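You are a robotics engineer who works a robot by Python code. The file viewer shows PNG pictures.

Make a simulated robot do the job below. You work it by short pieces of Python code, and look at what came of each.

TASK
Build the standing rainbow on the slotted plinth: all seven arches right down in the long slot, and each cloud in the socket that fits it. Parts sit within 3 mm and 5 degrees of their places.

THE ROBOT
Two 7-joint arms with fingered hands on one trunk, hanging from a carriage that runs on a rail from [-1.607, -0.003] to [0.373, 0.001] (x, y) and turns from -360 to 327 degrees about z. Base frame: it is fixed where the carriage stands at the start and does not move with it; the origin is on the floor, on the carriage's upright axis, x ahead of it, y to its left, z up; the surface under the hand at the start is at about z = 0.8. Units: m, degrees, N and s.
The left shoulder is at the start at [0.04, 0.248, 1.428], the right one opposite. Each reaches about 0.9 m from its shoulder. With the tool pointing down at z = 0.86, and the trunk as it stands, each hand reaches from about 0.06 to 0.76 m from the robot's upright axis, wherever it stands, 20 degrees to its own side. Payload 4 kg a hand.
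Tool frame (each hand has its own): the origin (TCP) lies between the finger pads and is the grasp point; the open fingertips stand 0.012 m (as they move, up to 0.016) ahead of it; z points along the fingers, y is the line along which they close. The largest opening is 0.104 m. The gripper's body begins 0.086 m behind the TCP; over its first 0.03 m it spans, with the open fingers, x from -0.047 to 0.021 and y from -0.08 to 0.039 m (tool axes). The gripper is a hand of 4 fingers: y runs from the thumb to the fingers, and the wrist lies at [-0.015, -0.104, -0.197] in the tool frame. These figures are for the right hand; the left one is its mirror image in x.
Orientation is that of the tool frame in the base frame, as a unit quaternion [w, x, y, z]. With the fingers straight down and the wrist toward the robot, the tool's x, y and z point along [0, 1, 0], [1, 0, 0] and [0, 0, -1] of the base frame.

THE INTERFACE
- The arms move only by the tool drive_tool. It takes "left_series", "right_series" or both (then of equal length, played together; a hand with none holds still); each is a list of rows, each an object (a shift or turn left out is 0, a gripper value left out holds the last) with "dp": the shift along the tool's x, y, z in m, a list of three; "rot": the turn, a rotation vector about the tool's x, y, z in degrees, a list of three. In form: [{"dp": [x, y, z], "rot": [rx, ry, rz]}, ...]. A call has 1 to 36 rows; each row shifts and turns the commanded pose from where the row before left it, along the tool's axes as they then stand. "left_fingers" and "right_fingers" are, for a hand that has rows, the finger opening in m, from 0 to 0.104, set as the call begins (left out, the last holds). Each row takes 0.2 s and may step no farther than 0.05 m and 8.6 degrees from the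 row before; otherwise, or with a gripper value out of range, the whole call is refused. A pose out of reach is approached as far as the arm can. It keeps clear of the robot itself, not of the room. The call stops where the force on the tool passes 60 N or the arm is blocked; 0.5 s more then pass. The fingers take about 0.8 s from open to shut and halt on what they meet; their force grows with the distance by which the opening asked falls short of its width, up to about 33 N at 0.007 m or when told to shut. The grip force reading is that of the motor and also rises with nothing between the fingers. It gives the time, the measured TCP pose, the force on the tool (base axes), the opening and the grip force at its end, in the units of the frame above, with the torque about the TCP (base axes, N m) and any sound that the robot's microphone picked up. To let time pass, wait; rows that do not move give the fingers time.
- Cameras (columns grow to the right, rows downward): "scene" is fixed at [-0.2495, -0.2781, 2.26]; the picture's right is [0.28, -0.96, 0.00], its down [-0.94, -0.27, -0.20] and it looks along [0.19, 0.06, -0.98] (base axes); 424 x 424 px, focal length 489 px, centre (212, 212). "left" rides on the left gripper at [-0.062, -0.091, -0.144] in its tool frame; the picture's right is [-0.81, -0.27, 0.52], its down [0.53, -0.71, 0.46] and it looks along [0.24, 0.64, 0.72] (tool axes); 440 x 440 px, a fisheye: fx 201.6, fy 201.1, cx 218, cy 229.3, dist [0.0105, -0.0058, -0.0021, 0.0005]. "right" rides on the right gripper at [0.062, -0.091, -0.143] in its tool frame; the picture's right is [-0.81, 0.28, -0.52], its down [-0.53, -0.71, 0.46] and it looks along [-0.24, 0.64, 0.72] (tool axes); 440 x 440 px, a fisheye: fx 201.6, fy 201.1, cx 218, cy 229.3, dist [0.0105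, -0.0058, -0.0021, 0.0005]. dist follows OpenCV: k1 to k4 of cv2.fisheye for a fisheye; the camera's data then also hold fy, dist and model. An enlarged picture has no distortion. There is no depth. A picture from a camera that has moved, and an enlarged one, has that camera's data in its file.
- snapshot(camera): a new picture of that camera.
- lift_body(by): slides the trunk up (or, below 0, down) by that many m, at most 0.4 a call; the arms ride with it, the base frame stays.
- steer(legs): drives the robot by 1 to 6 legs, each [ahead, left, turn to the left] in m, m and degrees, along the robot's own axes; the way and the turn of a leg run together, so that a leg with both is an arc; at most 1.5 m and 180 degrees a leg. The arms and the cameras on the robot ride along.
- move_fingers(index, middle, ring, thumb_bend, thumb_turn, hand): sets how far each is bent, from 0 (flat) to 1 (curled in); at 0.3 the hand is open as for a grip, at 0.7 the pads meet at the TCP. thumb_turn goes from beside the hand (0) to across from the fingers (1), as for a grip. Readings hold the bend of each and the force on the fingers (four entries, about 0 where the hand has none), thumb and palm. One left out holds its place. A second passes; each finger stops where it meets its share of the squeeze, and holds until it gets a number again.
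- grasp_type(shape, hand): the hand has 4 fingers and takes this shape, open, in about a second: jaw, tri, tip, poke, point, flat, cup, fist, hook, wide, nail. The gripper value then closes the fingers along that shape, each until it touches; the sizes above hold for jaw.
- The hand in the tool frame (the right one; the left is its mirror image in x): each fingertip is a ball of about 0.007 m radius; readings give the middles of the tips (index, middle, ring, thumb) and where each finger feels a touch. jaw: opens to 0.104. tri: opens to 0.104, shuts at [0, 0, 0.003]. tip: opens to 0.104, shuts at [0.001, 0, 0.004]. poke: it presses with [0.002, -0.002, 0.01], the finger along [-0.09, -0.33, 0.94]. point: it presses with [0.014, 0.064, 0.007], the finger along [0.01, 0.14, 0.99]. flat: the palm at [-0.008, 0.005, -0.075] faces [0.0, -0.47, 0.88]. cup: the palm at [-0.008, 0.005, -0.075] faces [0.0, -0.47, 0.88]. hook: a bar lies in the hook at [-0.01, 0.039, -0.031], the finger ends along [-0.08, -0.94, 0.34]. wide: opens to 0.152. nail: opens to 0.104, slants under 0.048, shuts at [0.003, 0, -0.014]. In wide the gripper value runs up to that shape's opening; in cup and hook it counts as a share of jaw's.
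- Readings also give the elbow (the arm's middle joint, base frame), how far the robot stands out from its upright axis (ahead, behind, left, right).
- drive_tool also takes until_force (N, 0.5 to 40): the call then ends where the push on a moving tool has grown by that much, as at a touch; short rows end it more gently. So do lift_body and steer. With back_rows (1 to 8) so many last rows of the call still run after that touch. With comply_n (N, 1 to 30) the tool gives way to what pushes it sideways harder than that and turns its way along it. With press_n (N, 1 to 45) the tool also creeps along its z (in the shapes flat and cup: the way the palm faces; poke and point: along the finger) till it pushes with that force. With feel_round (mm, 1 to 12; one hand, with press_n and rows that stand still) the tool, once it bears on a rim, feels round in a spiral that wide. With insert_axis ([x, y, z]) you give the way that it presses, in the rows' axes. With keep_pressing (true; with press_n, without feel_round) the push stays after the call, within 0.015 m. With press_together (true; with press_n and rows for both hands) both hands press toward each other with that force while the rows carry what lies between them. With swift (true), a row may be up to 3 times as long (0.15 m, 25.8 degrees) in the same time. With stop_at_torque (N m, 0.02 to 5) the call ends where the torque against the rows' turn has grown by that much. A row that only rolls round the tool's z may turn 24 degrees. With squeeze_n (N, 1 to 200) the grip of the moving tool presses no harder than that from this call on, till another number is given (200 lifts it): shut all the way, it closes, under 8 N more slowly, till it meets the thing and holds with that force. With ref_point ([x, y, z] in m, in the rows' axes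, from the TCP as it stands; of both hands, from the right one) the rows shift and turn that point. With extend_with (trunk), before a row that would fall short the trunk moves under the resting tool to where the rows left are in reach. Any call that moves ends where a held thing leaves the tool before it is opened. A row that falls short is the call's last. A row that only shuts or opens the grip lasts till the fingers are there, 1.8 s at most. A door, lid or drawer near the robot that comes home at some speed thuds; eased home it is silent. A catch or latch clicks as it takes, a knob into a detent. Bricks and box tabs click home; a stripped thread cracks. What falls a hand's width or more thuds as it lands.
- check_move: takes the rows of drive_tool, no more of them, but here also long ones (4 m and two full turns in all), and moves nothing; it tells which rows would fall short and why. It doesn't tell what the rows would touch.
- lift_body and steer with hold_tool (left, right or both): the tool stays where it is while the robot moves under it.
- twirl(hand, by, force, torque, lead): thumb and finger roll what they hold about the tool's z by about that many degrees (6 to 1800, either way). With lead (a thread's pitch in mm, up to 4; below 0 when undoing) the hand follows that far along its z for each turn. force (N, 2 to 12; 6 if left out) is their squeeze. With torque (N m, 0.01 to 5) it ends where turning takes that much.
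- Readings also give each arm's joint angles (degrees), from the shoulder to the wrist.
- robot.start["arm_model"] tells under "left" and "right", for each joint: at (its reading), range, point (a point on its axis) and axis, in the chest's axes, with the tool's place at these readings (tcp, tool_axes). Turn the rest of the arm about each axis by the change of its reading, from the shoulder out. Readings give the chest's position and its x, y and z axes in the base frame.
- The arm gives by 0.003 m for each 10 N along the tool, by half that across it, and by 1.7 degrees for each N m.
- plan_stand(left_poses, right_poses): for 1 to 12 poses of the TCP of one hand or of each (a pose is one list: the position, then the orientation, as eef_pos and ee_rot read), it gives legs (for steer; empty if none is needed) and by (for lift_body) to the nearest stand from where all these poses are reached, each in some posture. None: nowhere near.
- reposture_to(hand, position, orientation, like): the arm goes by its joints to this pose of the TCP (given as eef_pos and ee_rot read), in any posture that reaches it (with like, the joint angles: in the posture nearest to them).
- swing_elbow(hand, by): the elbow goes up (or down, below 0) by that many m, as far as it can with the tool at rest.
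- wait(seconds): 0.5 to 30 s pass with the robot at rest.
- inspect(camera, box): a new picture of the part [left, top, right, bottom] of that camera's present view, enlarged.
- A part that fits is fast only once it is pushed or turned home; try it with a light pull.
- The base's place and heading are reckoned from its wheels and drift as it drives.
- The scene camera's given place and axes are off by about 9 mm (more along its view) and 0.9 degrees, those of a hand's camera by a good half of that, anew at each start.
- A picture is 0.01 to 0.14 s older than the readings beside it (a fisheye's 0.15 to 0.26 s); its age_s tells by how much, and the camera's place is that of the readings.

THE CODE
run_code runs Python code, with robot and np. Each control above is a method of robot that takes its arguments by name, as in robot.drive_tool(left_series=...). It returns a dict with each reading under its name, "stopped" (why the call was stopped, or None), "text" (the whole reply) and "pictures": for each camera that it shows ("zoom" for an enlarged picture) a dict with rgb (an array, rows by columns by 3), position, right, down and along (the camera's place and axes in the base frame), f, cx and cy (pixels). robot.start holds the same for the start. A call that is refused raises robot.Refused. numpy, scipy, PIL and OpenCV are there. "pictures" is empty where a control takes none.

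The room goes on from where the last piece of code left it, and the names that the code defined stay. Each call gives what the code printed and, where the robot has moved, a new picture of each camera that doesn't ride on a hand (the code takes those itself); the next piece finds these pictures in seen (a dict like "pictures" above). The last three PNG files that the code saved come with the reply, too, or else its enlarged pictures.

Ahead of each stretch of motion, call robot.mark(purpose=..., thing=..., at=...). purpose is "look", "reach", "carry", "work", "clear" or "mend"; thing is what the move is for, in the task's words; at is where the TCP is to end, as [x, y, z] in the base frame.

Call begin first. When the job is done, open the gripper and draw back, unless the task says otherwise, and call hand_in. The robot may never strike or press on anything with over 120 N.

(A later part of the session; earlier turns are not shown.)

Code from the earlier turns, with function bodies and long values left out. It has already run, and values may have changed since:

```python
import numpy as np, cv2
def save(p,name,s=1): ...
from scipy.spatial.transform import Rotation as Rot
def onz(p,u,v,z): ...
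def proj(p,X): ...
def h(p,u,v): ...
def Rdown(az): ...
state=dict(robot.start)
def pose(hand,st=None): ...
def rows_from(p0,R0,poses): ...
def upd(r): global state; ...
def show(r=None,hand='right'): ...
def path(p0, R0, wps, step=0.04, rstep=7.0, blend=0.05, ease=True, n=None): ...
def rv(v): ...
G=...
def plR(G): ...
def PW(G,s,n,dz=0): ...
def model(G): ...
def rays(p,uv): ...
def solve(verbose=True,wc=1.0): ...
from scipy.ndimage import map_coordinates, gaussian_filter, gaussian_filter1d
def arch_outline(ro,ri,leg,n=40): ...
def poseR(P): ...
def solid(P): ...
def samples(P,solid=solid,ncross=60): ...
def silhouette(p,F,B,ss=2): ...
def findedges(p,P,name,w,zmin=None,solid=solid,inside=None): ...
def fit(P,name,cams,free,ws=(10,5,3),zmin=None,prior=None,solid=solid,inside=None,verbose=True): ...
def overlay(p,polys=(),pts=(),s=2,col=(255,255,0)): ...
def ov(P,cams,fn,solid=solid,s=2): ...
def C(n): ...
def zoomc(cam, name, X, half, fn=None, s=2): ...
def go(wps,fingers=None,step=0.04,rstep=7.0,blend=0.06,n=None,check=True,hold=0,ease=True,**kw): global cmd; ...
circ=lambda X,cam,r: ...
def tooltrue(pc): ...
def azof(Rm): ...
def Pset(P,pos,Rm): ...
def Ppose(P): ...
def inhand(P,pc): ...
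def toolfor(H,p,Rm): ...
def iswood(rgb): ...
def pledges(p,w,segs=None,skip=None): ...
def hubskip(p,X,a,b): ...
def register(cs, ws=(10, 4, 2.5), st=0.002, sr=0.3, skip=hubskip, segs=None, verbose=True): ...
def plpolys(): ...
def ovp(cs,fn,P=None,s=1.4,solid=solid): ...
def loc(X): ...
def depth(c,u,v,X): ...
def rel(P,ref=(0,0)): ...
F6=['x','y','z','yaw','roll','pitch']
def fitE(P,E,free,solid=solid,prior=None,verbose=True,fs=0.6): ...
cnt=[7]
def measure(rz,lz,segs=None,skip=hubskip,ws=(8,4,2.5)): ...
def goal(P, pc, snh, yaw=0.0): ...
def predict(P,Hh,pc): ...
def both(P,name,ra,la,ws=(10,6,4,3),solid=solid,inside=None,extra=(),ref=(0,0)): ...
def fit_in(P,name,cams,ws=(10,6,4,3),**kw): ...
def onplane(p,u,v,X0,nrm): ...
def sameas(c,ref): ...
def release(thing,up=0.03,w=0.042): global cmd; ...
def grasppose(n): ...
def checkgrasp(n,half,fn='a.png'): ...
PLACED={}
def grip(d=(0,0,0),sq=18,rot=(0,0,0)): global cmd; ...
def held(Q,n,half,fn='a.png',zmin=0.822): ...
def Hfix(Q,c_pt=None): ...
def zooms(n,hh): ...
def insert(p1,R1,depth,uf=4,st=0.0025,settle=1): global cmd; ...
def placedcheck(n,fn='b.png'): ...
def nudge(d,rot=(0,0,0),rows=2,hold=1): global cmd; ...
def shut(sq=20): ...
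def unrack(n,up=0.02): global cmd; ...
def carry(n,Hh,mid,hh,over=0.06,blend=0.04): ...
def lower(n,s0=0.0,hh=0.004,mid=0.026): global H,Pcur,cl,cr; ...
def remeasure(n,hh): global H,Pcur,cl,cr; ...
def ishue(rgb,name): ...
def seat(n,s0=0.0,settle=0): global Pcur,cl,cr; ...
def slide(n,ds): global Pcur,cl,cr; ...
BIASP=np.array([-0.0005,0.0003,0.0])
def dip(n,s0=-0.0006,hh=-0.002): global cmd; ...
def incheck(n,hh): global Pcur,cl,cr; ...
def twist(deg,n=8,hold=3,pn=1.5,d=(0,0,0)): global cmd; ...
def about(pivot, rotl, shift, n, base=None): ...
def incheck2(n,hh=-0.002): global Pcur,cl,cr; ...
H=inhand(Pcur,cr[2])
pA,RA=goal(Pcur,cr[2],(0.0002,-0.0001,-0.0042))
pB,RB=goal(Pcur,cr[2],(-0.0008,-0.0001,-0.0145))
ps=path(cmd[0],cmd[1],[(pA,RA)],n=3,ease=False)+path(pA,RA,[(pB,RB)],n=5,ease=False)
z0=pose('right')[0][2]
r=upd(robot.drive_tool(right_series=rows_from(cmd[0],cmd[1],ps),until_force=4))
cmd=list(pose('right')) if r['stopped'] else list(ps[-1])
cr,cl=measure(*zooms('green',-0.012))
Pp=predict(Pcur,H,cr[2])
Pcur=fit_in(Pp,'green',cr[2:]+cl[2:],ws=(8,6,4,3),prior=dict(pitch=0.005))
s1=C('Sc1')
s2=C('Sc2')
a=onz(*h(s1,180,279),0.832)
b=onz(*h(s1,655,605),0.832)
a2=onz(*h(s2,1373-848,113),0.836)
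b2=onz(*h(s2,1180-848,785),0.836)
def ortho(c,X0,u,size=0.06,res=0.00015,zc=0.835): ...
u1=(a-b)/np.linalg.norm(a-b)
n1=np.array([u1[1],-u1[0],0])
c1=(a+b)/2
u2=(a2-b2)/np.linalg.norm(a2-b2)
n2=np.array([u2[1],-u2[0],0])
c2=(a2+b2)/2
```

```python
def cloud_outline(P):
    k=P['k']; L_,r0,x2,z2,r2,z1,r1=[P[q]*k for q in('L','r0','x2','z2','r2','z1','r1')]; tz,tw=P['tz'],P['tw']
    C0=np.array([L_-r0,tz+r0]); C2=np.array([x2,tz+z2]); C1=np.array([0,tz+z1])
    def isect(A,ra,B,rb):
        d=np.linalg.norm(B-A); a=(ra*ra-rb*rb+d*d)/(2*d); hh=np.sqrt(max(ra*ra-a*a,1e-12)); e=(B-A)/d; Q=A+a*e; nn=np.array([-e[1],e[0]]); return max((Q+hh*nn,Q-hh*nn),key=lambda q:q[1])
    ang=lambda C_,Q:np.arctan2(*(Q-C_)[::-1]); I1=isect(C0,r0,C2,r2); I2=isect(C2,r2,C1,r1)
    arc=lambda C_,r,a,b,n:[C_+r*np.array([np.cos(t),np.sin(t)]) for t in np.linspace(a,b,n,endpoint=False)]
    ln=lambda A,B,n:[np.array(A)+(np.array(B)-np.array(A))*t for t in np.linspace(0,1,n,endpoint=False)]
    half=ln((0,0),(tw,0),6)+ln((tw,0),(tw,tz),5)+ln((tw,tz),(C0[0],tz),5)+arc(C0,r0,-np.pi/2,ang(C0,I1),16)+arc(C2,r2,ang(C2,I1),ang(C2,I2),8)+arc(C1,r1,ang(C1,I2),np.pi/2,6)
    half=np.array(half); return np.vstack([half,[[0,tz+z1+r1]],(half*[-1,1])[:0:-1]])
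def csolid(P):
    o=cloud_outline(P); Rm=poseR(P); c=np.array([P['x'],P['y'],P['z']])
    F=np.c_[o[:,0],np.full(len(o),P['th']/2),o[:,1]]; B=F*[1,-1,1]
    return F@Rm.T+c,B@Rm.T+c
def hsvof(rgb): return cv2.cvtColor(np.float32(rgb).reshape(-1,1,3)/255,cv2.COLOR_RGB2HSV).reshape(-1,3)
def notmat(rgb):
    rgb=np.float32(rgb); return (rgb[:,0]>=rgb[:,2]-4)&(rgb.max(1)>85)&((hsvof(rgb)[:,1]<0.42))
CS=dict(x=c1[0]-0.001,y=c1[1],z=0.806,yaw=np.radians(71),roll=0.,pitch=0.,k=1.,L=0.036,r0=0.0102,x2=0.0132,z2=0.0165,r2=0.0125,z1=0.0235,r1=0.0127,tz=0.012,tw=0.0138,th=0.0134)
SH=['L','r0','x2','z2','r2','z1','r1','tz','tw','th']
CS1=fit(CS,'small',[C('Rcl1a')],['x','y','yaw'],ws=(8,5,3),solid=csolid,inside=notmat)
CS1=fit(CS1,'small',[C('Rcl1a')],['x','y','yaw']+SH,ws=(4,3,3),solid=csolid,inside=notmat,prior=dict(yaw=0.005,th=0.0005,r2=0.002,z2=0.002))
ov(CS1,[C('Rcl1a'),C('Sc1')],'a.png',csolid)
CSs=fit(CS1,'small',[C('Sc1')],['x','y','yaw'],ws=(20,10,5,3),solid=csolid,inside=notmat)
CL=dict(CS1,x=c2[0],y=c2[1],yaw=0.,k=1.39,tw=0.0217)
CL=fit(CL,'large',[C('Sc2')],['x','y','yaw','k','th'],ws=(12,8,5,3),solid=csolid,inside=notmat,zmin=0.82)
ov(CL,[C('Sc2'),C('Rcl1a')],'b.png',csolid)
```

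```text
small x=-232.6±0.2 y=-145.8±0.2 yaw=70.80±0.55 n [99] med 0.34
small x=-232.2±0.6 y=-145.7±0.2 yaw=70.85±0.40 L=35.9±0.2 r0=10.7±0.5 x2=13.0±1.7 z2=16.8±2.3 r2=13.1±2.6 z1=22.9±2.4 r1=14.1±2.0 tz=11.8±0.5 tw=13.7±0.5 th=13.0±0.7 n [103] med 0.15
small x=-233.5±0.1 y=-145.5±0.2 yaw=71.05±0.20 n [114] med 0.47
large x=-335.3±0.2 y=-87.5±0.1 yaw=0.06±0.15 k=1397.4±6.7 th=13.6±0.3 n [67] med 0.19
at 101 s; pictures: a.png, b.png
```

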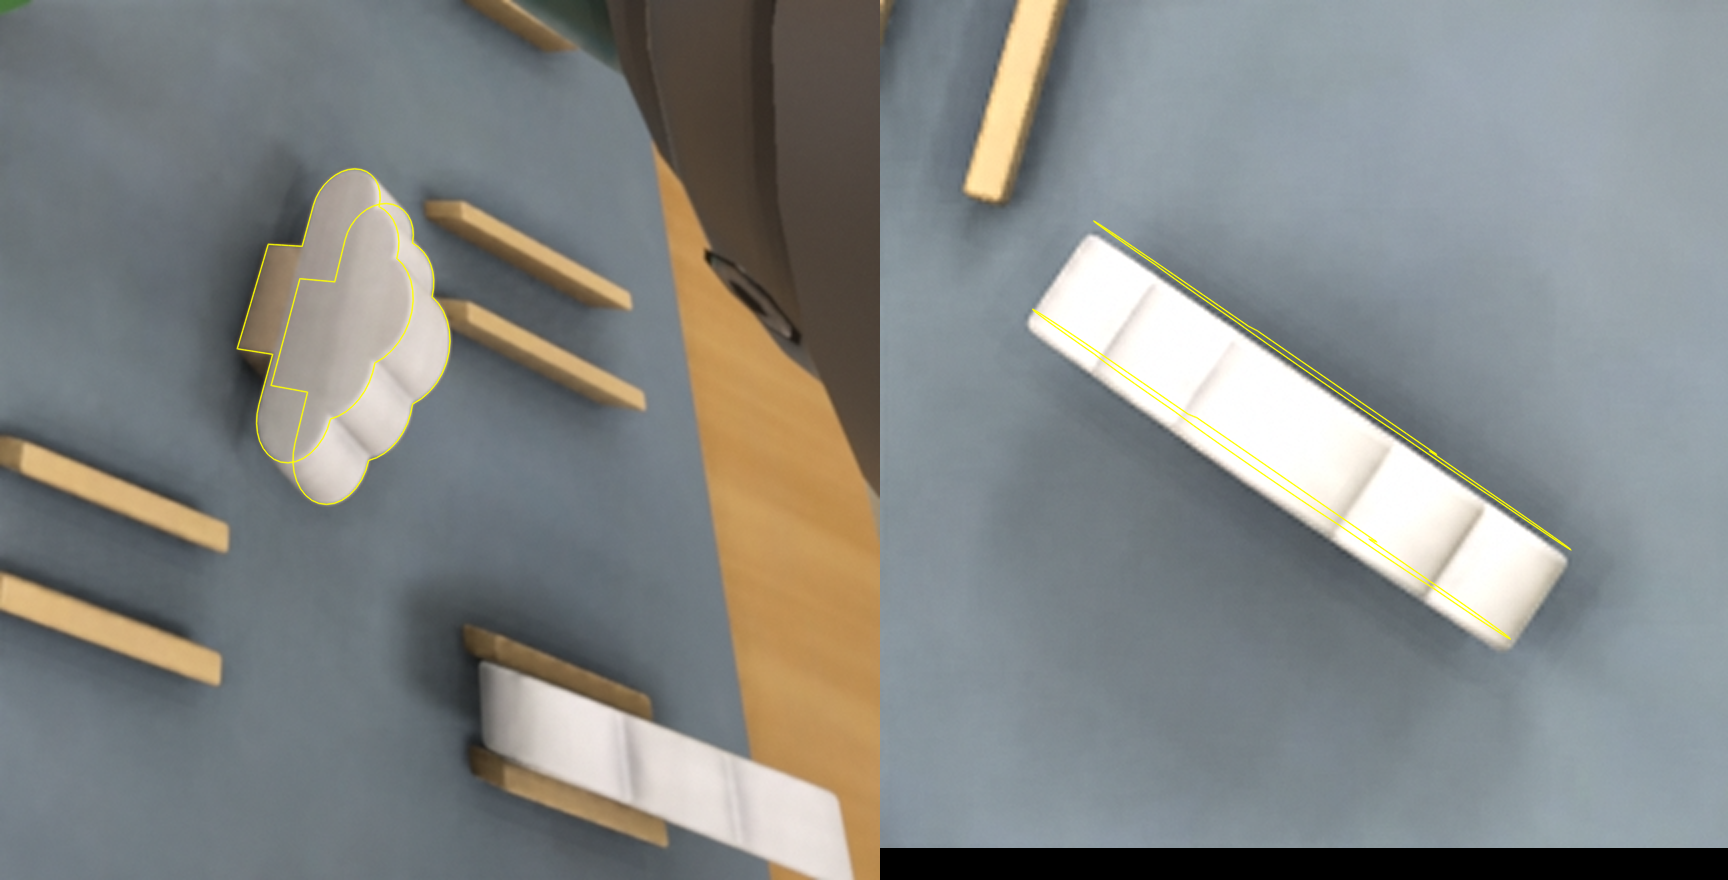

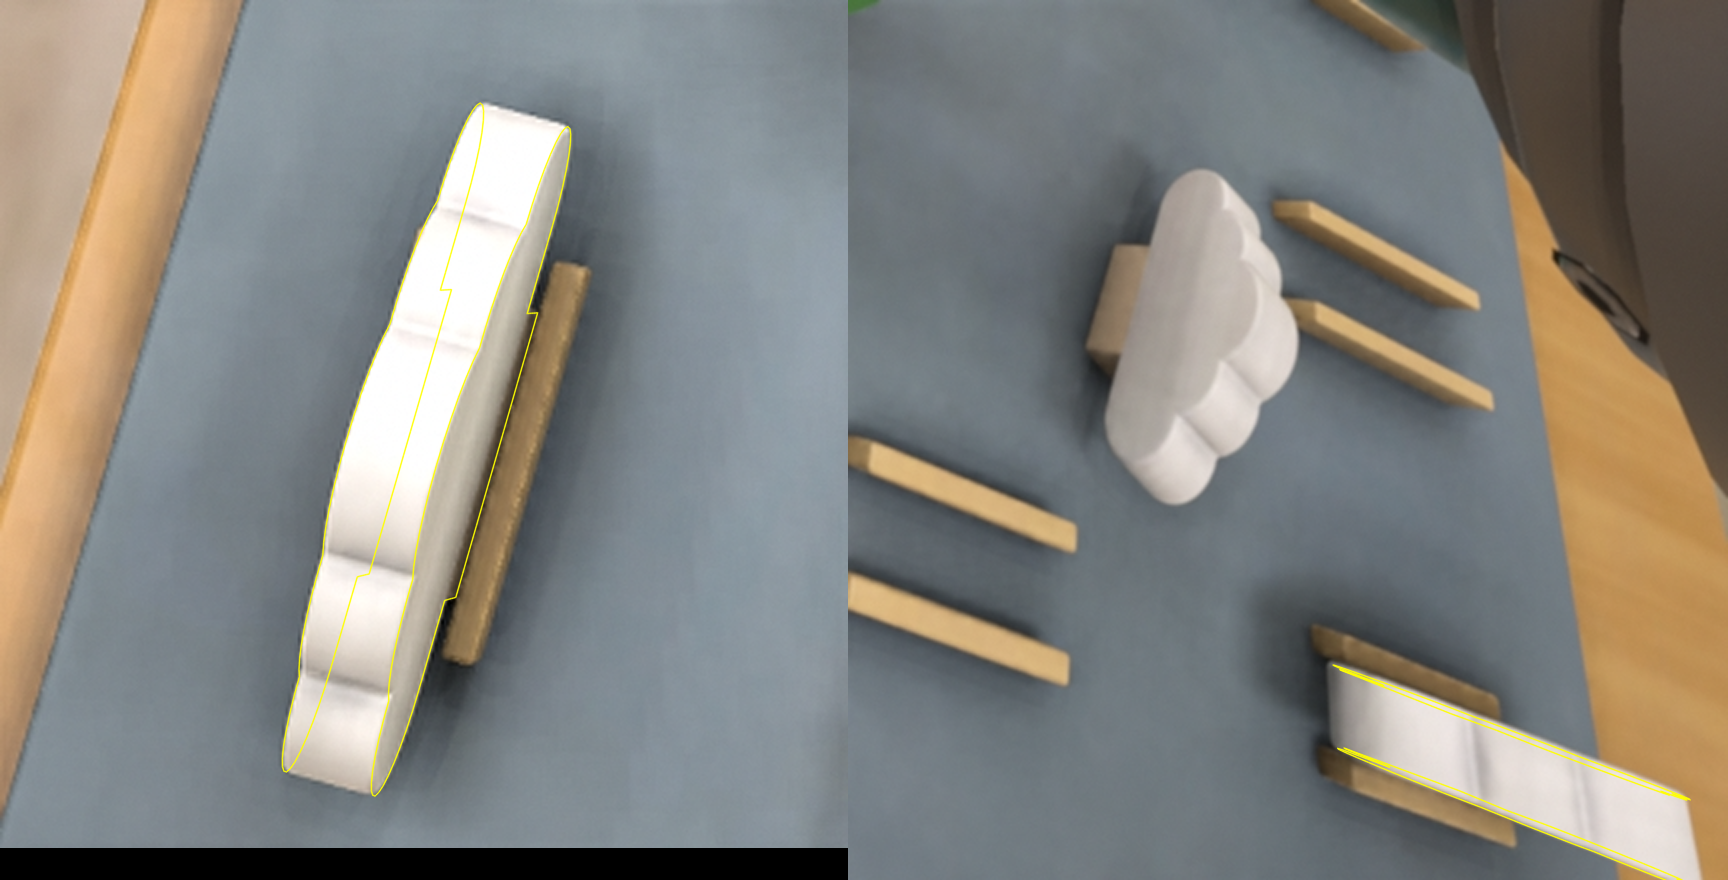

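```python
release('green arch')
pg=np.array([CL['x'],CL['y'],0.806+0.048])-np.array([0,0.002,-0.002]); Rg=Rdown(-90)
robot.mark(purpose='reach',thing='large cloud',at=[float(v) for v in pg])
r=go([((0.27,-0.25,0.99),Rdown(-116)),((-0.02,-0.19,0.985),Rdown(-95)),(pg+[0.01,-0.003,0.085],Rg),(pg,Rg)],hold=2,fingers=0.04)
def cloudcheck(P,name,half,fn='a.png',free=('x','y','z','yaw'),zmin=None,inside=notmat,ws=(16,10,6,4,3),prior=dict(z=0.002)):
    cnt[0]+=1
    c=zoomc('right',f'R{cnt[0]}c',(P['x'],P['y'],P['z']+0.03),half)
    Q=fit(P,name,[c],list(free),ws=ws,solid=csolid,inside=inside,zmin=zmin,prior=prior); Hh=inhand(Q,c); ov(Q,[c],fn,csolid)
    print('in tool',np.round(Hh[0]*1000,1),np.round(np.degrees(Rot.from_matrix(rv([np.pi,0,0]).T@Hh[1]).as_rotvec()),2),'true-cmd',np.round((tooltrue(c)[0]-cmd[0])*1000,1)); return Q,Hh,c
if r:
    Q,H,c=cloudcheck(CL,'large',62,zmin=0.817)
    placedcheck('green')
```

```text
t=103.6 stop=None right p=[ 0.3258 -0.2662  0.96  ] az=-123.34 zax=[-0.0007 -0.1143 -0.9934] F=[-0.4, 0.5, 0.8] M=[0.01, 0.02, 0.02] w=0.0437 gf=0.0 ff=[0.0, 0.0, 0.1, 0.1, 0.0, 0.1]
   q=[-17.1, 7.0, -57.2, 105.7, -53.2, -87.7, 91.8] elbow=[0.0741, 0.039, 1.1732] chest=[0.3363, -0.0001, 1.4888]
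[]
NOT MOVED: right hand would fall short: row 17, 18, 19, 20, 22 (row 17: joint 7 at its end (1 is at the shoulder); short by 0.03 m and 1.0 degrees; another posture of the arm reaches the last pose; with extend_with the robot looks for a place from which the rows are in reach)
right fingertips at the last pose, as now bent (base frame): [[-0.327, -0.117, 0.85], [-0.345, -0.117, 0.85], [-0.362, -0.082, 0.91], [-0.336, -0.06, 0.851]]
at 104 s; pictures: scene
```

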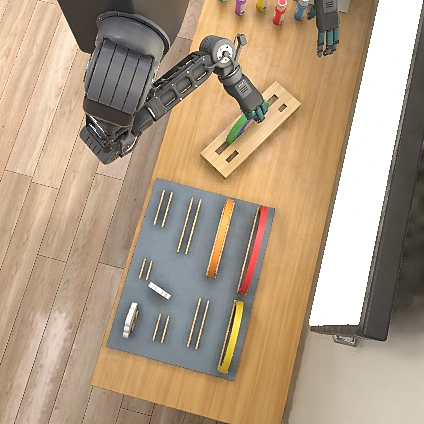

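```python
def chk(wps,step=0.04,blend=0.06):
    ps=path(cmd[0],cmd[1],wps,step,7.0,blend); return robot.check_move(right_series=rows_from(cmd[0],cmd[1],ps))['text'].split('\n')[0],len(ps)
cands=[[((0.27,-0.265,0.995),Rdown(-116)),((x,y,z_),Rdown(a)),(pg+[0.01,-0.01,0.085],Rg),(pg,Rg)] for x,y,z_,a in[(-0.1,-0.25,1.0,-96),(-0.15,-0.28,1.0,-96),(-0.2,-0.28,1.0,-100),(-0.05,-0.30,1.01,-105),(-0.22,-0.28,0.99,-120)]]
for cd in cands: print(cd[1][0],chk(cd))
```

```text
(-0.1, -0.25, 1.0) ('every row is in reach', 23)
(-0.15, -0.28, 1.0) ('every row is in reach', 23)
(-0.2, -0.28, 1.0) ('every row is in reach', 24)
(-0.05, -0.3, 1.01) ('every row is in reach', 23)
(-0.22, -0.28, 0.99) ('every row is in reach', 24)
at 104 s; pictures: scene
```

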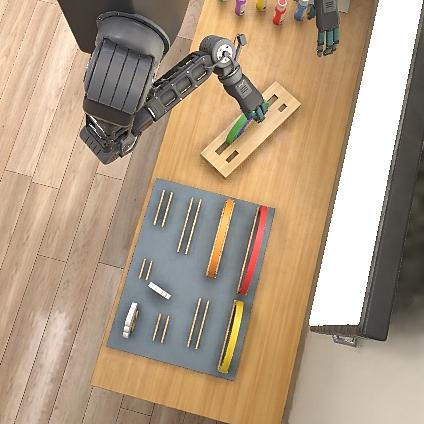

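```python
r=go(cands[1],hold=2,fingers=0.04)
if r:
    Q,H,c=cloudcheck(CL,'large',62,zmin=0.817)
    placedcheck('green')
```

```text
t=109.2 stop=None right p=[-0.3356 -0.0879  0.855 ] az=-89.89 zax=[ 0.002  0.    -1.   ] F=[-0.5, -0.6, -0.9] M=[0.0, -0.03, 0.02] w=0.0394 gf=0.0 ff=[0.0, 0.1, 0.0, 0.0, 0.1, 0.0]
   q=[-36.5, 26.1, 46.4, 57.8, 96.5, -51.9, -92.6] elbow=[-0.0748, 0.1103, 1.2493] chest=[0.3364, -0.0001, 1.4888]
   rows 25 read-cmd mm [-0.3  1.6 -1. ] tips [[0.008, 0.0266, 0.0032], [-0.009, 0.0274, 0.0043], [-0.025, -0.0071, -0.0549], [0.0006, -0.0275, 0.003]]
large x=-334.2±0.2 y=-91.1±1.8 z=804.5±2.4 yaw=0.58±0.71 n [35] med 0.18
in tool [ 2.5  2.  49.6] [-0.02  0.05  0.47] true-cmd [-1.5  0.3 -1.9]
reg left [-1.1 -1.7  0.7] [-0.09  0.01 -0.01] n 794 med 0.16
green x=325.7±1.0 y=-267.2±0.3 yaw=-29.89±0.17 roll=-0.08±0.38 n [78, 29] med 0.24
  s,n,h=[ -1.89  -0.76 -11.8 ] yaw,roll,pitch=[ 0.04 -0.08  0.  ] feet -:[ -1.89  -0.81 -11.8 ] +:[ -1.89  -0.7  -11.8 ]
at 109 s; pictures: scene, a.png, b.png
```

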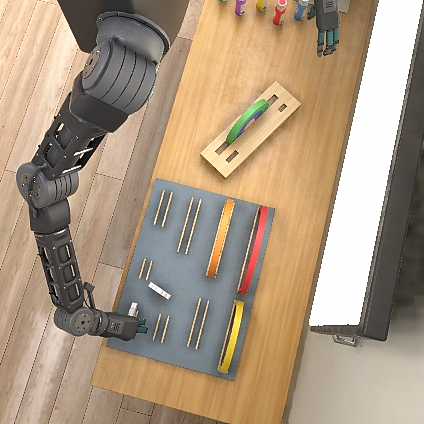

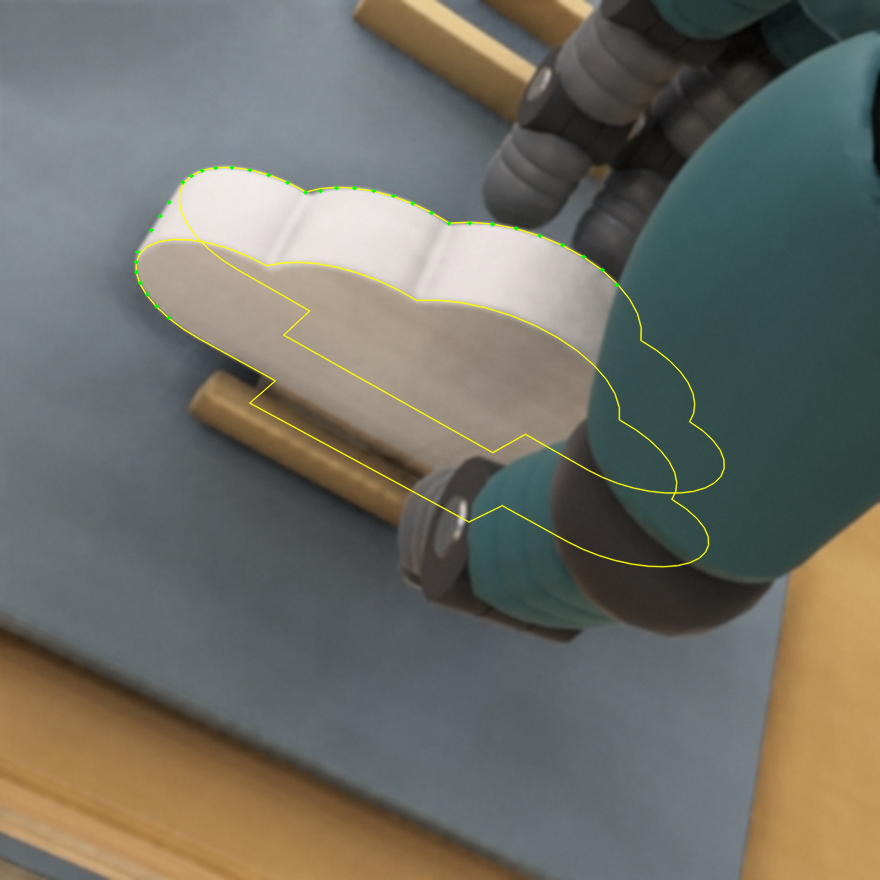

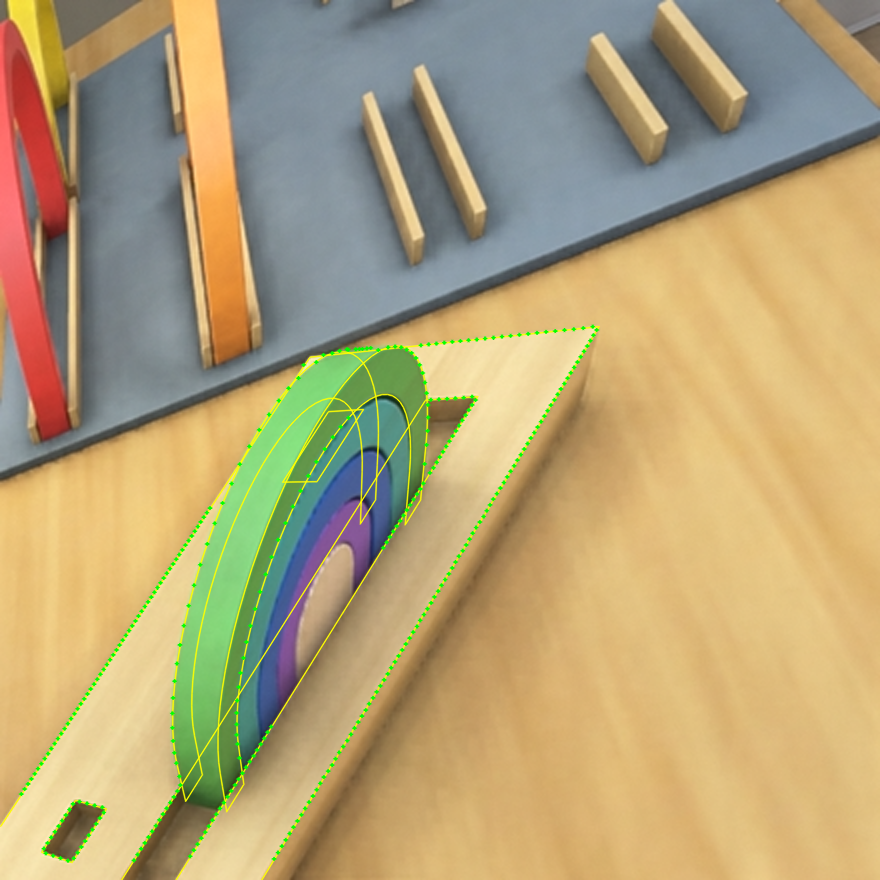

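```python
shut(13)
if min(state['right_finger forces'][:2])>1.5:
    robot.mark(purpose='carry',thing='large cloud',at=[float(v) for v in PW(G,G['Ks'],G['Kn'],0.037)])
    k=4; ps=[(cmd[0]+[0,0,0.017*(i+1)/k],cmd[1]) for i in range(k)]
    r=upd(robot.drive_tool(right_series=rows_from(cmd[0],cmd[1],ps),until_force=5)); show(); print(r['right_touch'])
    cmd=list(pose('right')) if r['stopped'] else list(ps[-1])
    Q,H,c=cloudcheck(dict(Q,z=Q['z']+0.017),'large',62,free=F6,prior=dict(z=0.002,pitch=0.03,roll=0.03))
```

```text
t=110.8 stop=None right p=[-0.3356 -0.0879  0.8552] az=-90.00 zax=[ 0.002  0.    -1.   ] F=[-1.0, 0.8, 1.3] M=[0.02, -0.04, -0.04] w=0.008 gf=13.0 ff=[4.1, 1.7, 0.0, 0.0, 5.7, 0.1]
   q=[-36.6, 26.0, 46.4, 58.0, 96.4, -51.9, -92.5] elbow=[-0.0739, 0.1126, 1.2482] chest=[0.3363, -0.0, 1.4888]
    [[0.0087, 0.0065, 0.0038], [-0.0097, 0.0077, 0.0039], None, [-0.0009, -0.0068, 0.0032]] [0.1, 0.18, 0.17]
t=112.2 stop=None right p=[-0.3355 -0.0885  0.8725] az=-89.89 zax=[ 0.  0. -1.] F=[0.1, 0.0, -0.2] M=[0.0, 0.01, 0.0] w=0.0067 gf=13.3 ff=[7.3, 5.8, 0.0, 0.1, 13.1, 0.1]
   q=[-39.3, 25.6, 47.2, 62.7, 95.8, -52.0, -89.1] elbow=[-0.0721, 0.1237, 1.2541] chest=[0.3363, -0.0, 1.4888]
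[[0.0094, 0.0057, 0.0035], [-0.0082, 0.0078, 0.0024], None, [-0.0003, -0.007, 0.0026]]
large x=-336.4±0.5 y=-89.6±0.4 z=821.6±1.0 yaw=4.40±0.47 roll=1.91±0.45 pitch=1.53±0.91 n [73] med 0.26
in tool [ 1.5  0.8 49.6] [1.85 1.53 4.37] true-cmd [-2.6  0.7 -1.8]
at 112 s; pictures: scene, a.png
```

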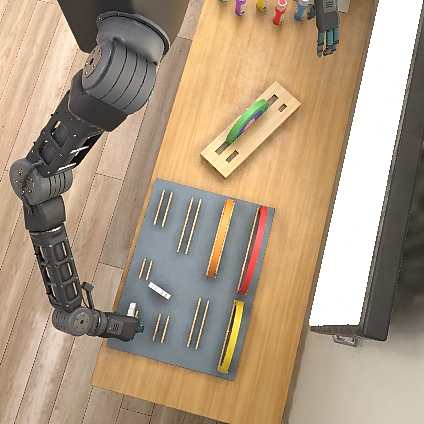

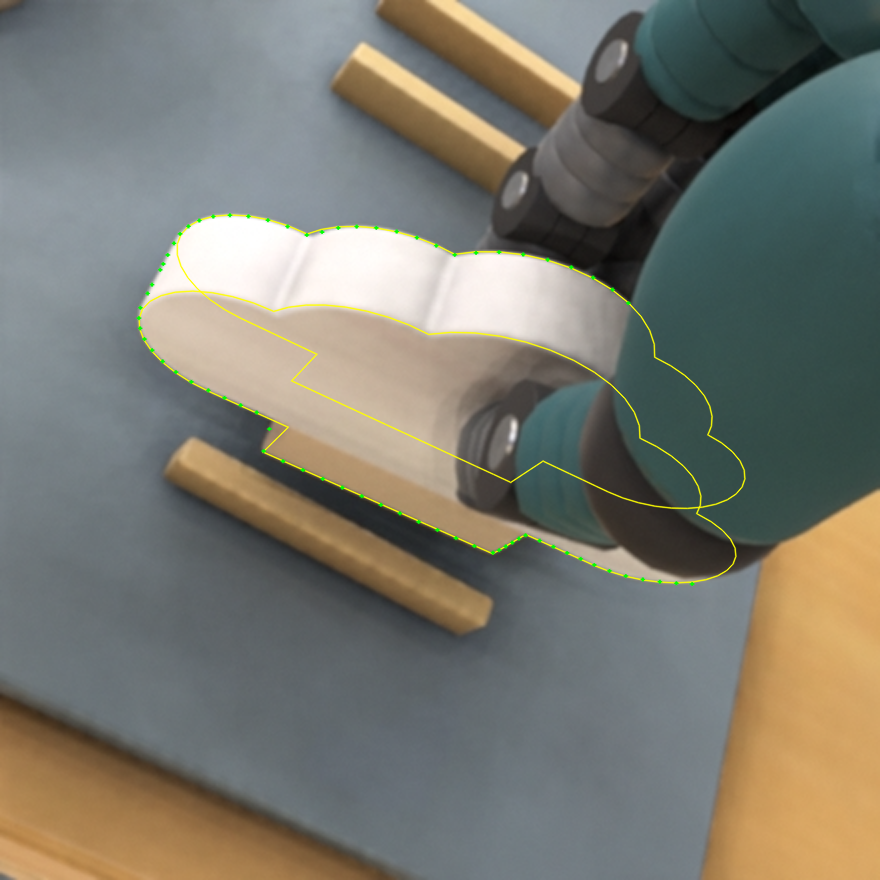

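```python
SK=dict(large=(G['Ks'],G['Kn']),small=(G['ks'],G['kn']))
ph,Rh=toolfor(H,PW(G,*SK['large'],0.012),plR(G)); ph=ph-BIASP
r=go([((-0.33,-0.095,0.945),Rdown(-90)),((-0.17,-0.27,1.02),Rdown(-97)),((0.09,-0.275,1.02),Rdown(-116)),(ph+[0,0,0.08],Rh),(ph,Rh)],blend=0.05,hold=2)
def iscloud(rgb):
    hs=hsvof(rgb); return (hs[:,1]<0.45)&(hs[:,2]>0.3)
def cmeasure(name,hh):
    s0,n0=SK[name]
    rz=[((-0.13,0.0,0),50),((0.135,-0.018,0),45),((s0,n0,hh+0.025),62 if name=='large' else 50),((s0,n0,hh),37),((-s0*0.3,0.01,0),50)]
    lz=[((-0.11,-0.018,0),30),((0.12,-0.018,0),42),((s0,n0,hh+0.025),25 if name=='large' else 37)]
    return measure(rz,lz)
if r:
    cr,cl=cmeasure('large',0.012)
    Pp=predict(Q,H,cr[2]); print('by hand',end=''); rel(Pp,SK['large'])
    Pcur=fit(Pp,'large',cr[2:4],F6,ws=(10,6,4,3),solid=csolid,inside=iscloud); rel(Pcur,SK['large'])
    ovp([cr[2],cl[2]],'a.png',Pcur,2,csolid)
```

```text
t=117.3 stop=None right p=[ 0.2134 -0.2452  0.8931] az=-124.10 zax=[ 0.0067 -0.0397 -0.9992] F=[0.0, 1.0, -0.8] M=[0.0, 0.01, 0.0] w=0.0073 gf=13.3 ff=[8.4, 4.8, 0.0, 0.0, 13.1, 0.0]
   q=[-32.0, 12.0, -37.0, 108.0, -50.5, -67.8, 87.8] elbow=[0.0381, 0.1102, 1.2069] chest=[0.3364, -0.0, 1.4886]
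   rows 24 read-cmd mm [-0.3 -0.2  0. ] tips [[0.0099, 0.0108, 0.0043], [-0.0083, 0.0119, 0.0031], [-0.0251, -0.0053, -0.0659], [0.0009, -0.0114, 0.0026]]
    ['right_touch: [[0.0096, 0.0061, 0.0027], [-0.0091, 0.0073, 0.003], -, [0.0008, -0.0072, 0.0029]]']
reg right [-0.4 -1.   0.3] [-0.02  0.04  0.07] n 533 med 0.18
reg left [-1.  -1.3  0.7] [-0.07  0.04  0.03] n 419 med 0.12
by hand  s,n,h=[-0.71 -0.7  11.93] yaw,roll,pitch=[ 0.15  0.17 -0.08]
large x=216.2±0.8 y=-248.6±0.3 z=846.9±1.4 yaw=-30.69±0.51 roll=-1.46±0.54 pitch=-1.36±0.88 n [38, 24] med 0.39
  s,n,h=[ 1.91  0.66 15.25] yaw,roll,pitch=[-0.76 -1.46 -1.36]
at 117 s; pictures: scene, a.png
```

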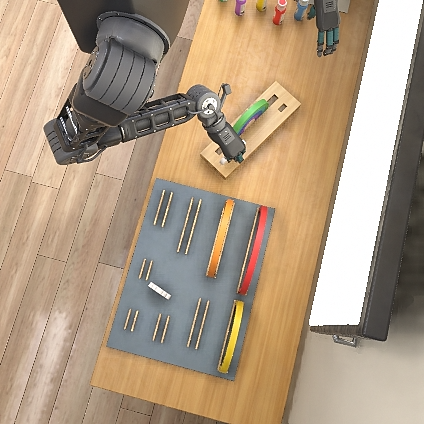

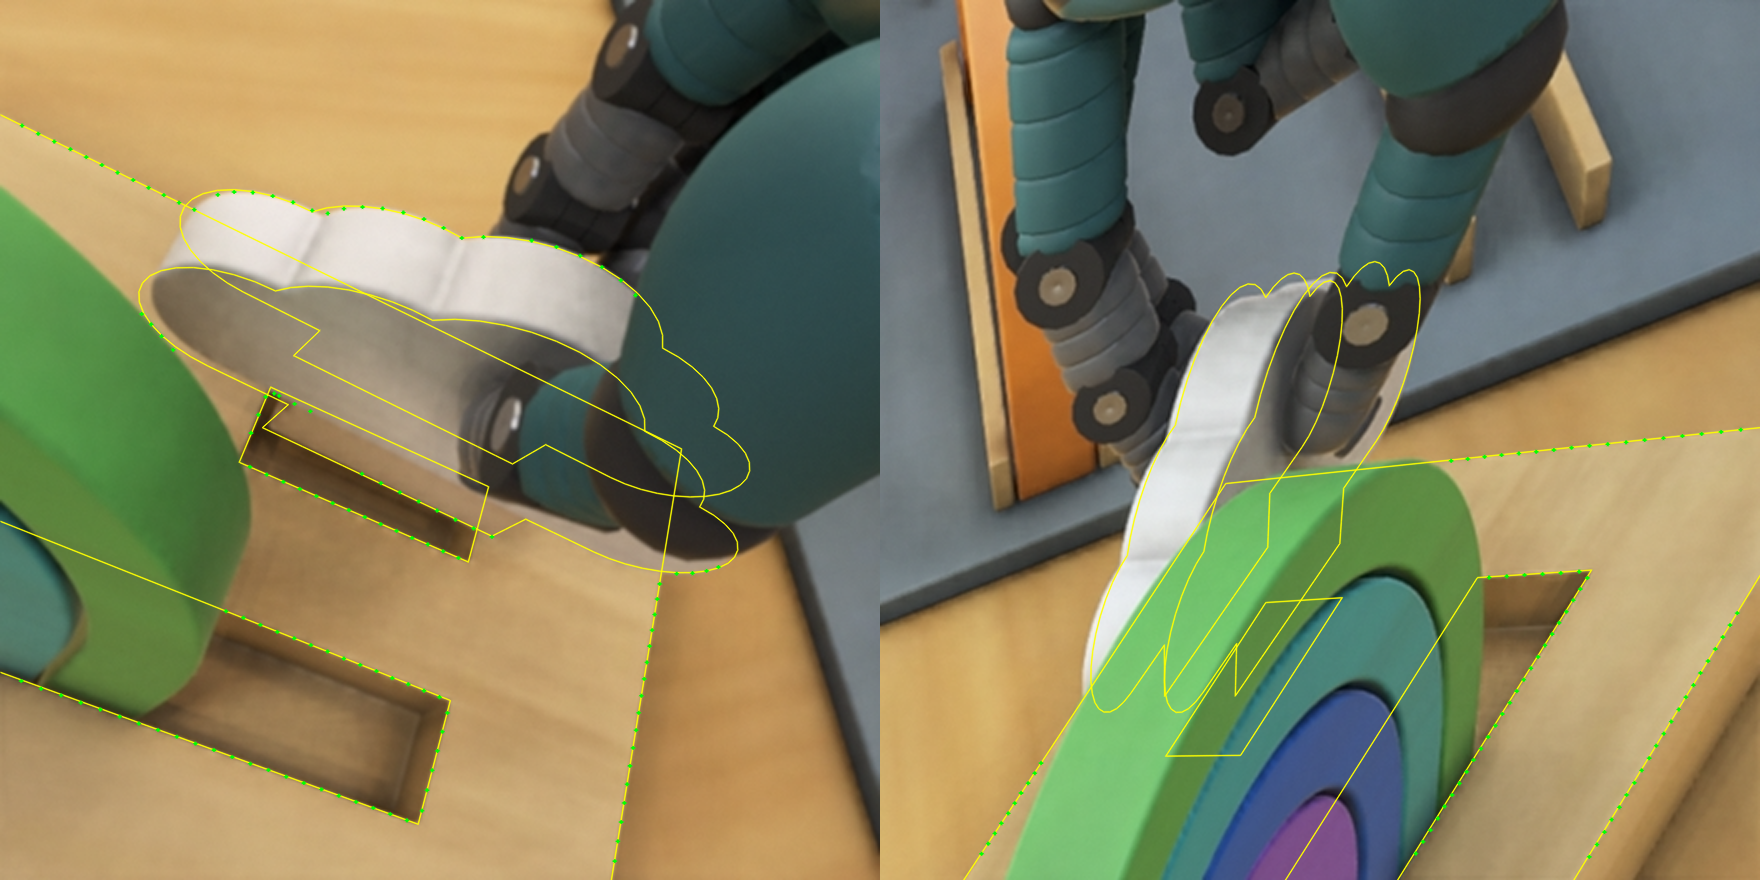

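```python
def findedges(p,P,name,w,zmin=None,solid=solid,inside=None):
    X,T,F,B=samples(P,solid); m=silhouette(p,F,B); H_=p['rgb'].shape[0]
    uv=proj(p,X); t=proj(p,X+T*0.01)-uv; t/=np.linalg.norm(t,axis=1)[:,None]+1e-12; nr=np.c_[-t[:,1],t[:,0]]
    g=lambda q: map_coordinates(m,[(q[:,1]+.5)*2-.5,(q[:,0]+.5)*2-.5],order=0)
    a,b=g(uv+nr*1.2),g(uv-nr*1.2); ok=(a!=b)&(uv.min(1)>w+6)&(uv.max(1)<H_-w-6)
    nr=np.where((a>b)[:,None],-nr,nr); N=len(F); ok[2*N:]&=(g(uv+nr*0.7)==0)[2*N:]
    if zmin is not None: ok&=X[:,2]>zmin
    im=p.setdefault('_im',gaussian_filter(np.float32(p['rgb']),(0.7,0.7,0))); out=[]
    d=np.arange(-w-4,w+4.01,0.25); cloud=inside=='cloud'; inside=inside or (lambda c: ishue(c,name))
    zl=(X-Ppose(P)[0])@Ppose(P)[1][:,2]
    for i in np.where(ok)[0]:
        q=uv[i]+d[:,None]*nr[i]; pr=np.mean([np.stack([map_coordinates(im[...,c],[q[:,1]+k*t[i,1],q[:,0]+k*t[i,0]],order=1) for c in range(3)],1) for k in(-1,0,1)],0)
        gr=np.linalg.norm(gaussian_filter1d(pr,3,axis=0,order=1),axis=1)
        pk=[j for j in range(15,len(d)-15) if gr[j]>=gr[j-1] and gr[j]>gr[j+1] and gr[j]>(0.5 if cloud else 0.8)]
        if cloud:
            hs=hsvof(pr); green=(hs[:,0]>70)&(hs[:,0]<200)&(hs[:,1]>0.3)
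            if zl[i]>P['tz']-0.0003: c=[j for j in pk if hs[j-14,1]<0.3 and hs[j-14,2]>0.38 and not green[j+14] and (hs[j+14,1]>hs[j-14,1]+0.07 or hs[j+14,2]<hs[j-14,2]-0.15)]
            else: c=[j for j in pk if 15<hs[j-14,0]<50 and 0.2<hs[j-14,1]<0.55 and not green[j+14]]
        else:
            ins=inside(pr); c=[j for j in pk if ins[j-14] and not ins[j+14]]
        if not c: continue
        j=max(c,key=lambda j:gr[j]/(1+(d[j]/w)**2)); e=0.5*(gr[j-1]-gr[j+1])/(gr[j-1]-2*gr[j]+gr[j+1])
        out.append((i,uv[i]+(d[j]+0.25*e)*nr[i],nr[i]))
    return out
Pa=fit(Pp,'large',cr[2:4],F6,ws=(8,6,4,3),solid=csolid,inside='cloud'); rel(Pa,SK['large'])
Pcur=fit(Pa,'large',cr[2:4]+[cl[2]],F6,ws=(6,4,3),solid=csolid,inside='cloud'); rel(Pcur,SK['large'])
Pk=fit(Pcur,'large',cr[2:4]+[cl[2]],F6+['k','th','tw','tz'],ws=(3,3),solid=csolid,inside='cloud'); rel(Pk,SK['large'])
ovp([cr[3],cl[2]],'a.png',Pcur,2,csolid); ovp([cr[2]],'b.png',Pcur,2,csolid)
```

```text
large x=214.1±0.5 y=-249.2±0.3 z=843.7±0.9 yaw=-31.45±0.37 roll=-0.61±0.29 pitch=-0.93±0.69 n [61, 40] med 0.24
  s,n,h=[ 0.39 -0.87 12.03] yaw,roll,pitch=[-1.51 -0.61 -0.93]
large x=214.2±0.3 y=-249.0±0.2 z=844.0±0.3 yaw=-31.46±0.26 roll=-0.75±0.18 pitch=-0.82±0.60 n [61, 41, 40] med 0.25
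  s,n,h=[ 0.38 -0.71 12.42] yaw,roll,pitch=[-1.53 -0.75 -0.82]
large x=214.4±0.5 y=-248.7±0.4 z=844.1±0.9 yaw=-31.81±0.33 roll=-0.16±0.64 pitch=-0.64±0.61 k=1395.5±11.9 th=13.0±0.5 tw=21.3±0.5 tz=11.9±0.4 n [61, 40, 38] med 0.16
  s,n,h=[ 0.35 -0.36 12.43] yaw,roll,pitch=[-1.87 -0.16 -0.64]
at 117 s; pictures: a.png, b.png
```

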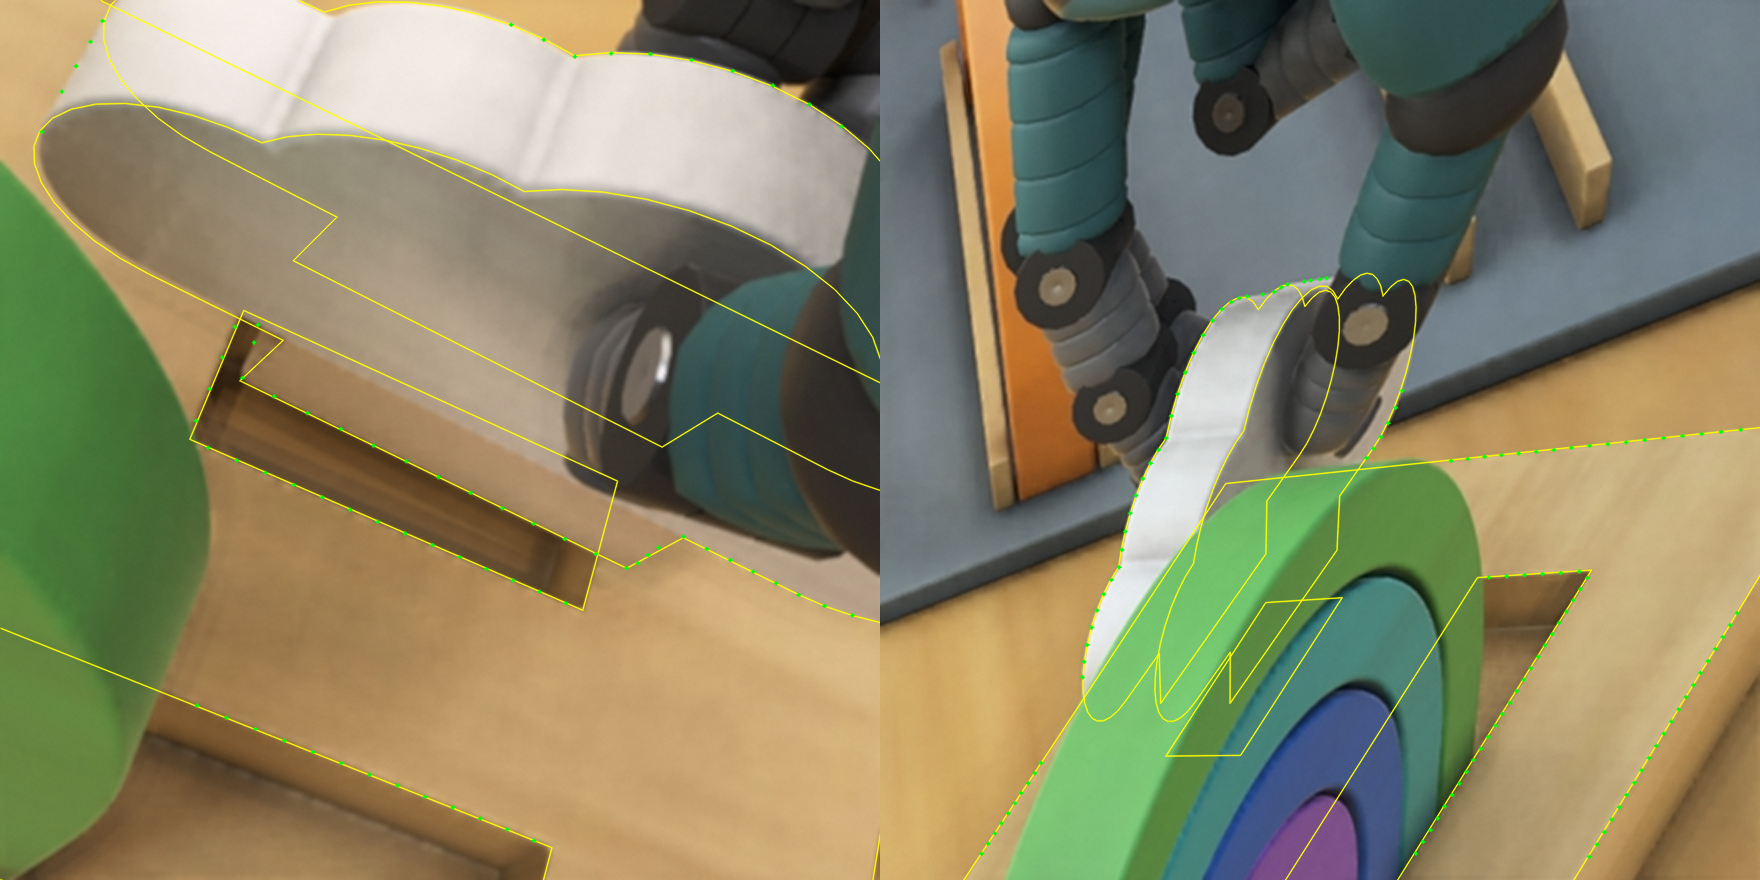

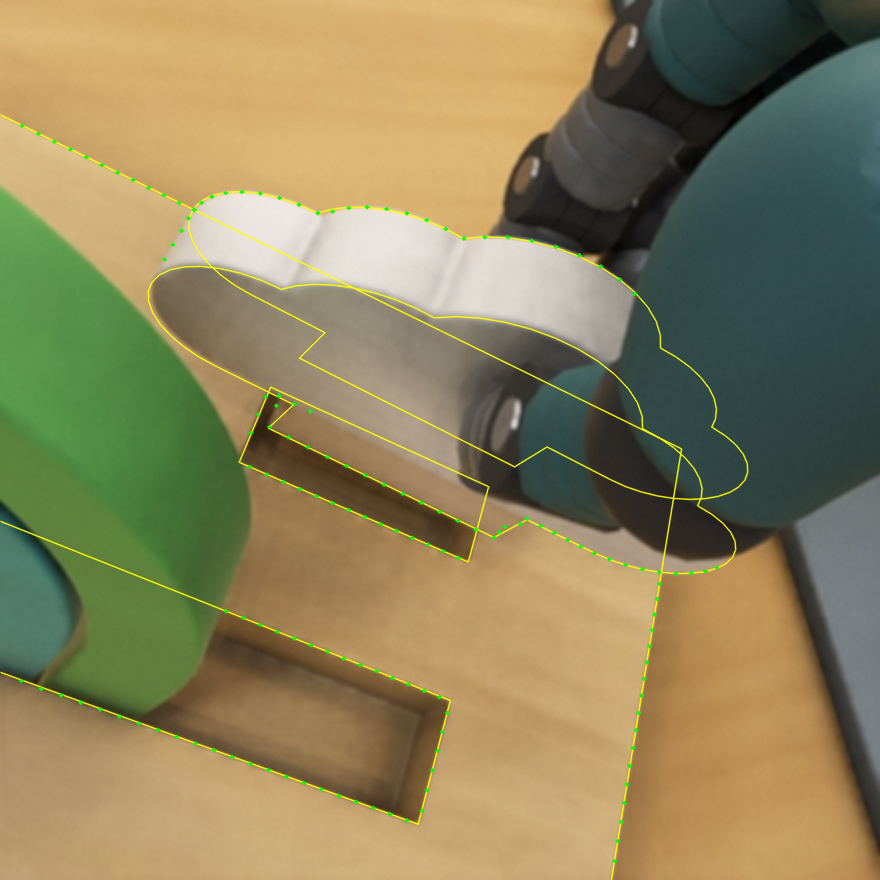

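```python
Pcur=dict(Pk); H=inhand(Pcur,cr[2])
def clower(name,hh=0.0028):
    global Pcur,cr,cl,H
    p1,R1=goal(Pcur,cr[2],(*SK[name],hh))
    go([(p1,R1)],n=3,hold=2)
    cr,cl=cmeasure(name,hh)
    Pp=predict(Pcur,H,cr[2]); print('by hand',end=''); rel(Pp,SK[name])
    Pcur=fit(Pp,name,cr[2:4]+[cl[2]],F6,ws=(6,4,3),solid=csolid,inside='cloud'); rel(Pcur,SK[name]); H=inhand(Pcur,cr[2])
    ovp([cr[3],cl[2]],'a.png',Pcur,2,csolid)
clower('large')
```

```text
t=118.4 stop=None right p=[ 0.2119 -0.244   0.8846] az=-122.32 zax=[ 0.0021 -0.036  -0.9993] F=[0.0, -0.7, -0.2] M=[-0.05, 0.0, 0.04] w=0.0061 gf=13.2 ff=[8.5, 3.9, 0.1, 0.1, 12.4, 0.1]
   q=[-31.2, 12.5, -37.3, 106.3, -50.2, -66.3, 87.3] elbow=[0.0356, 0.105, 1.204] chest=[0.3364, -0.0, 1.4886]
   rows 5 read-cmd mm [-1.9  1.   1.1] tips [[0.0081, 0.0107, 0.0042], [-0.0092, 0.0123, 0.0042], [-0.0251, -0.0053, -0.0659], [0.0008, -0.0117, 0.0037]]
    ['right_touch: [[0.008, 0.0061, 0.0033], [-0.0091, 0.0067, 0.0042], -, [0.0009, -0.0076, 0.0042]]']
reg right [-0.9  0.2  0.2] [0.06 0.03 0.06] n 462 med 0.14
reg left [-1.3 -1.5  0.9] [-0.08 -0.    0.01] n 415 med 0.07
by hand  s,n,h=[ 0.05 -0.54  2.5 ] yaw,roll,pitch=[ 0.08 -0.13 -0.09]
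large x=213.9±0.3 y=-249.2±0.2 z=833.9±0.3 yaw=-31.37±0.28 roll=-0.80±0.18 pitch=-0.58±0.57 n [63, 36, 30] med 0.22
  s,n,h=[ 0.22 -0.99  2.28] yaw,roll,pitch=[-1.43 -0.8  -0.58]
at 118 s; pictures: scene, a.png
```

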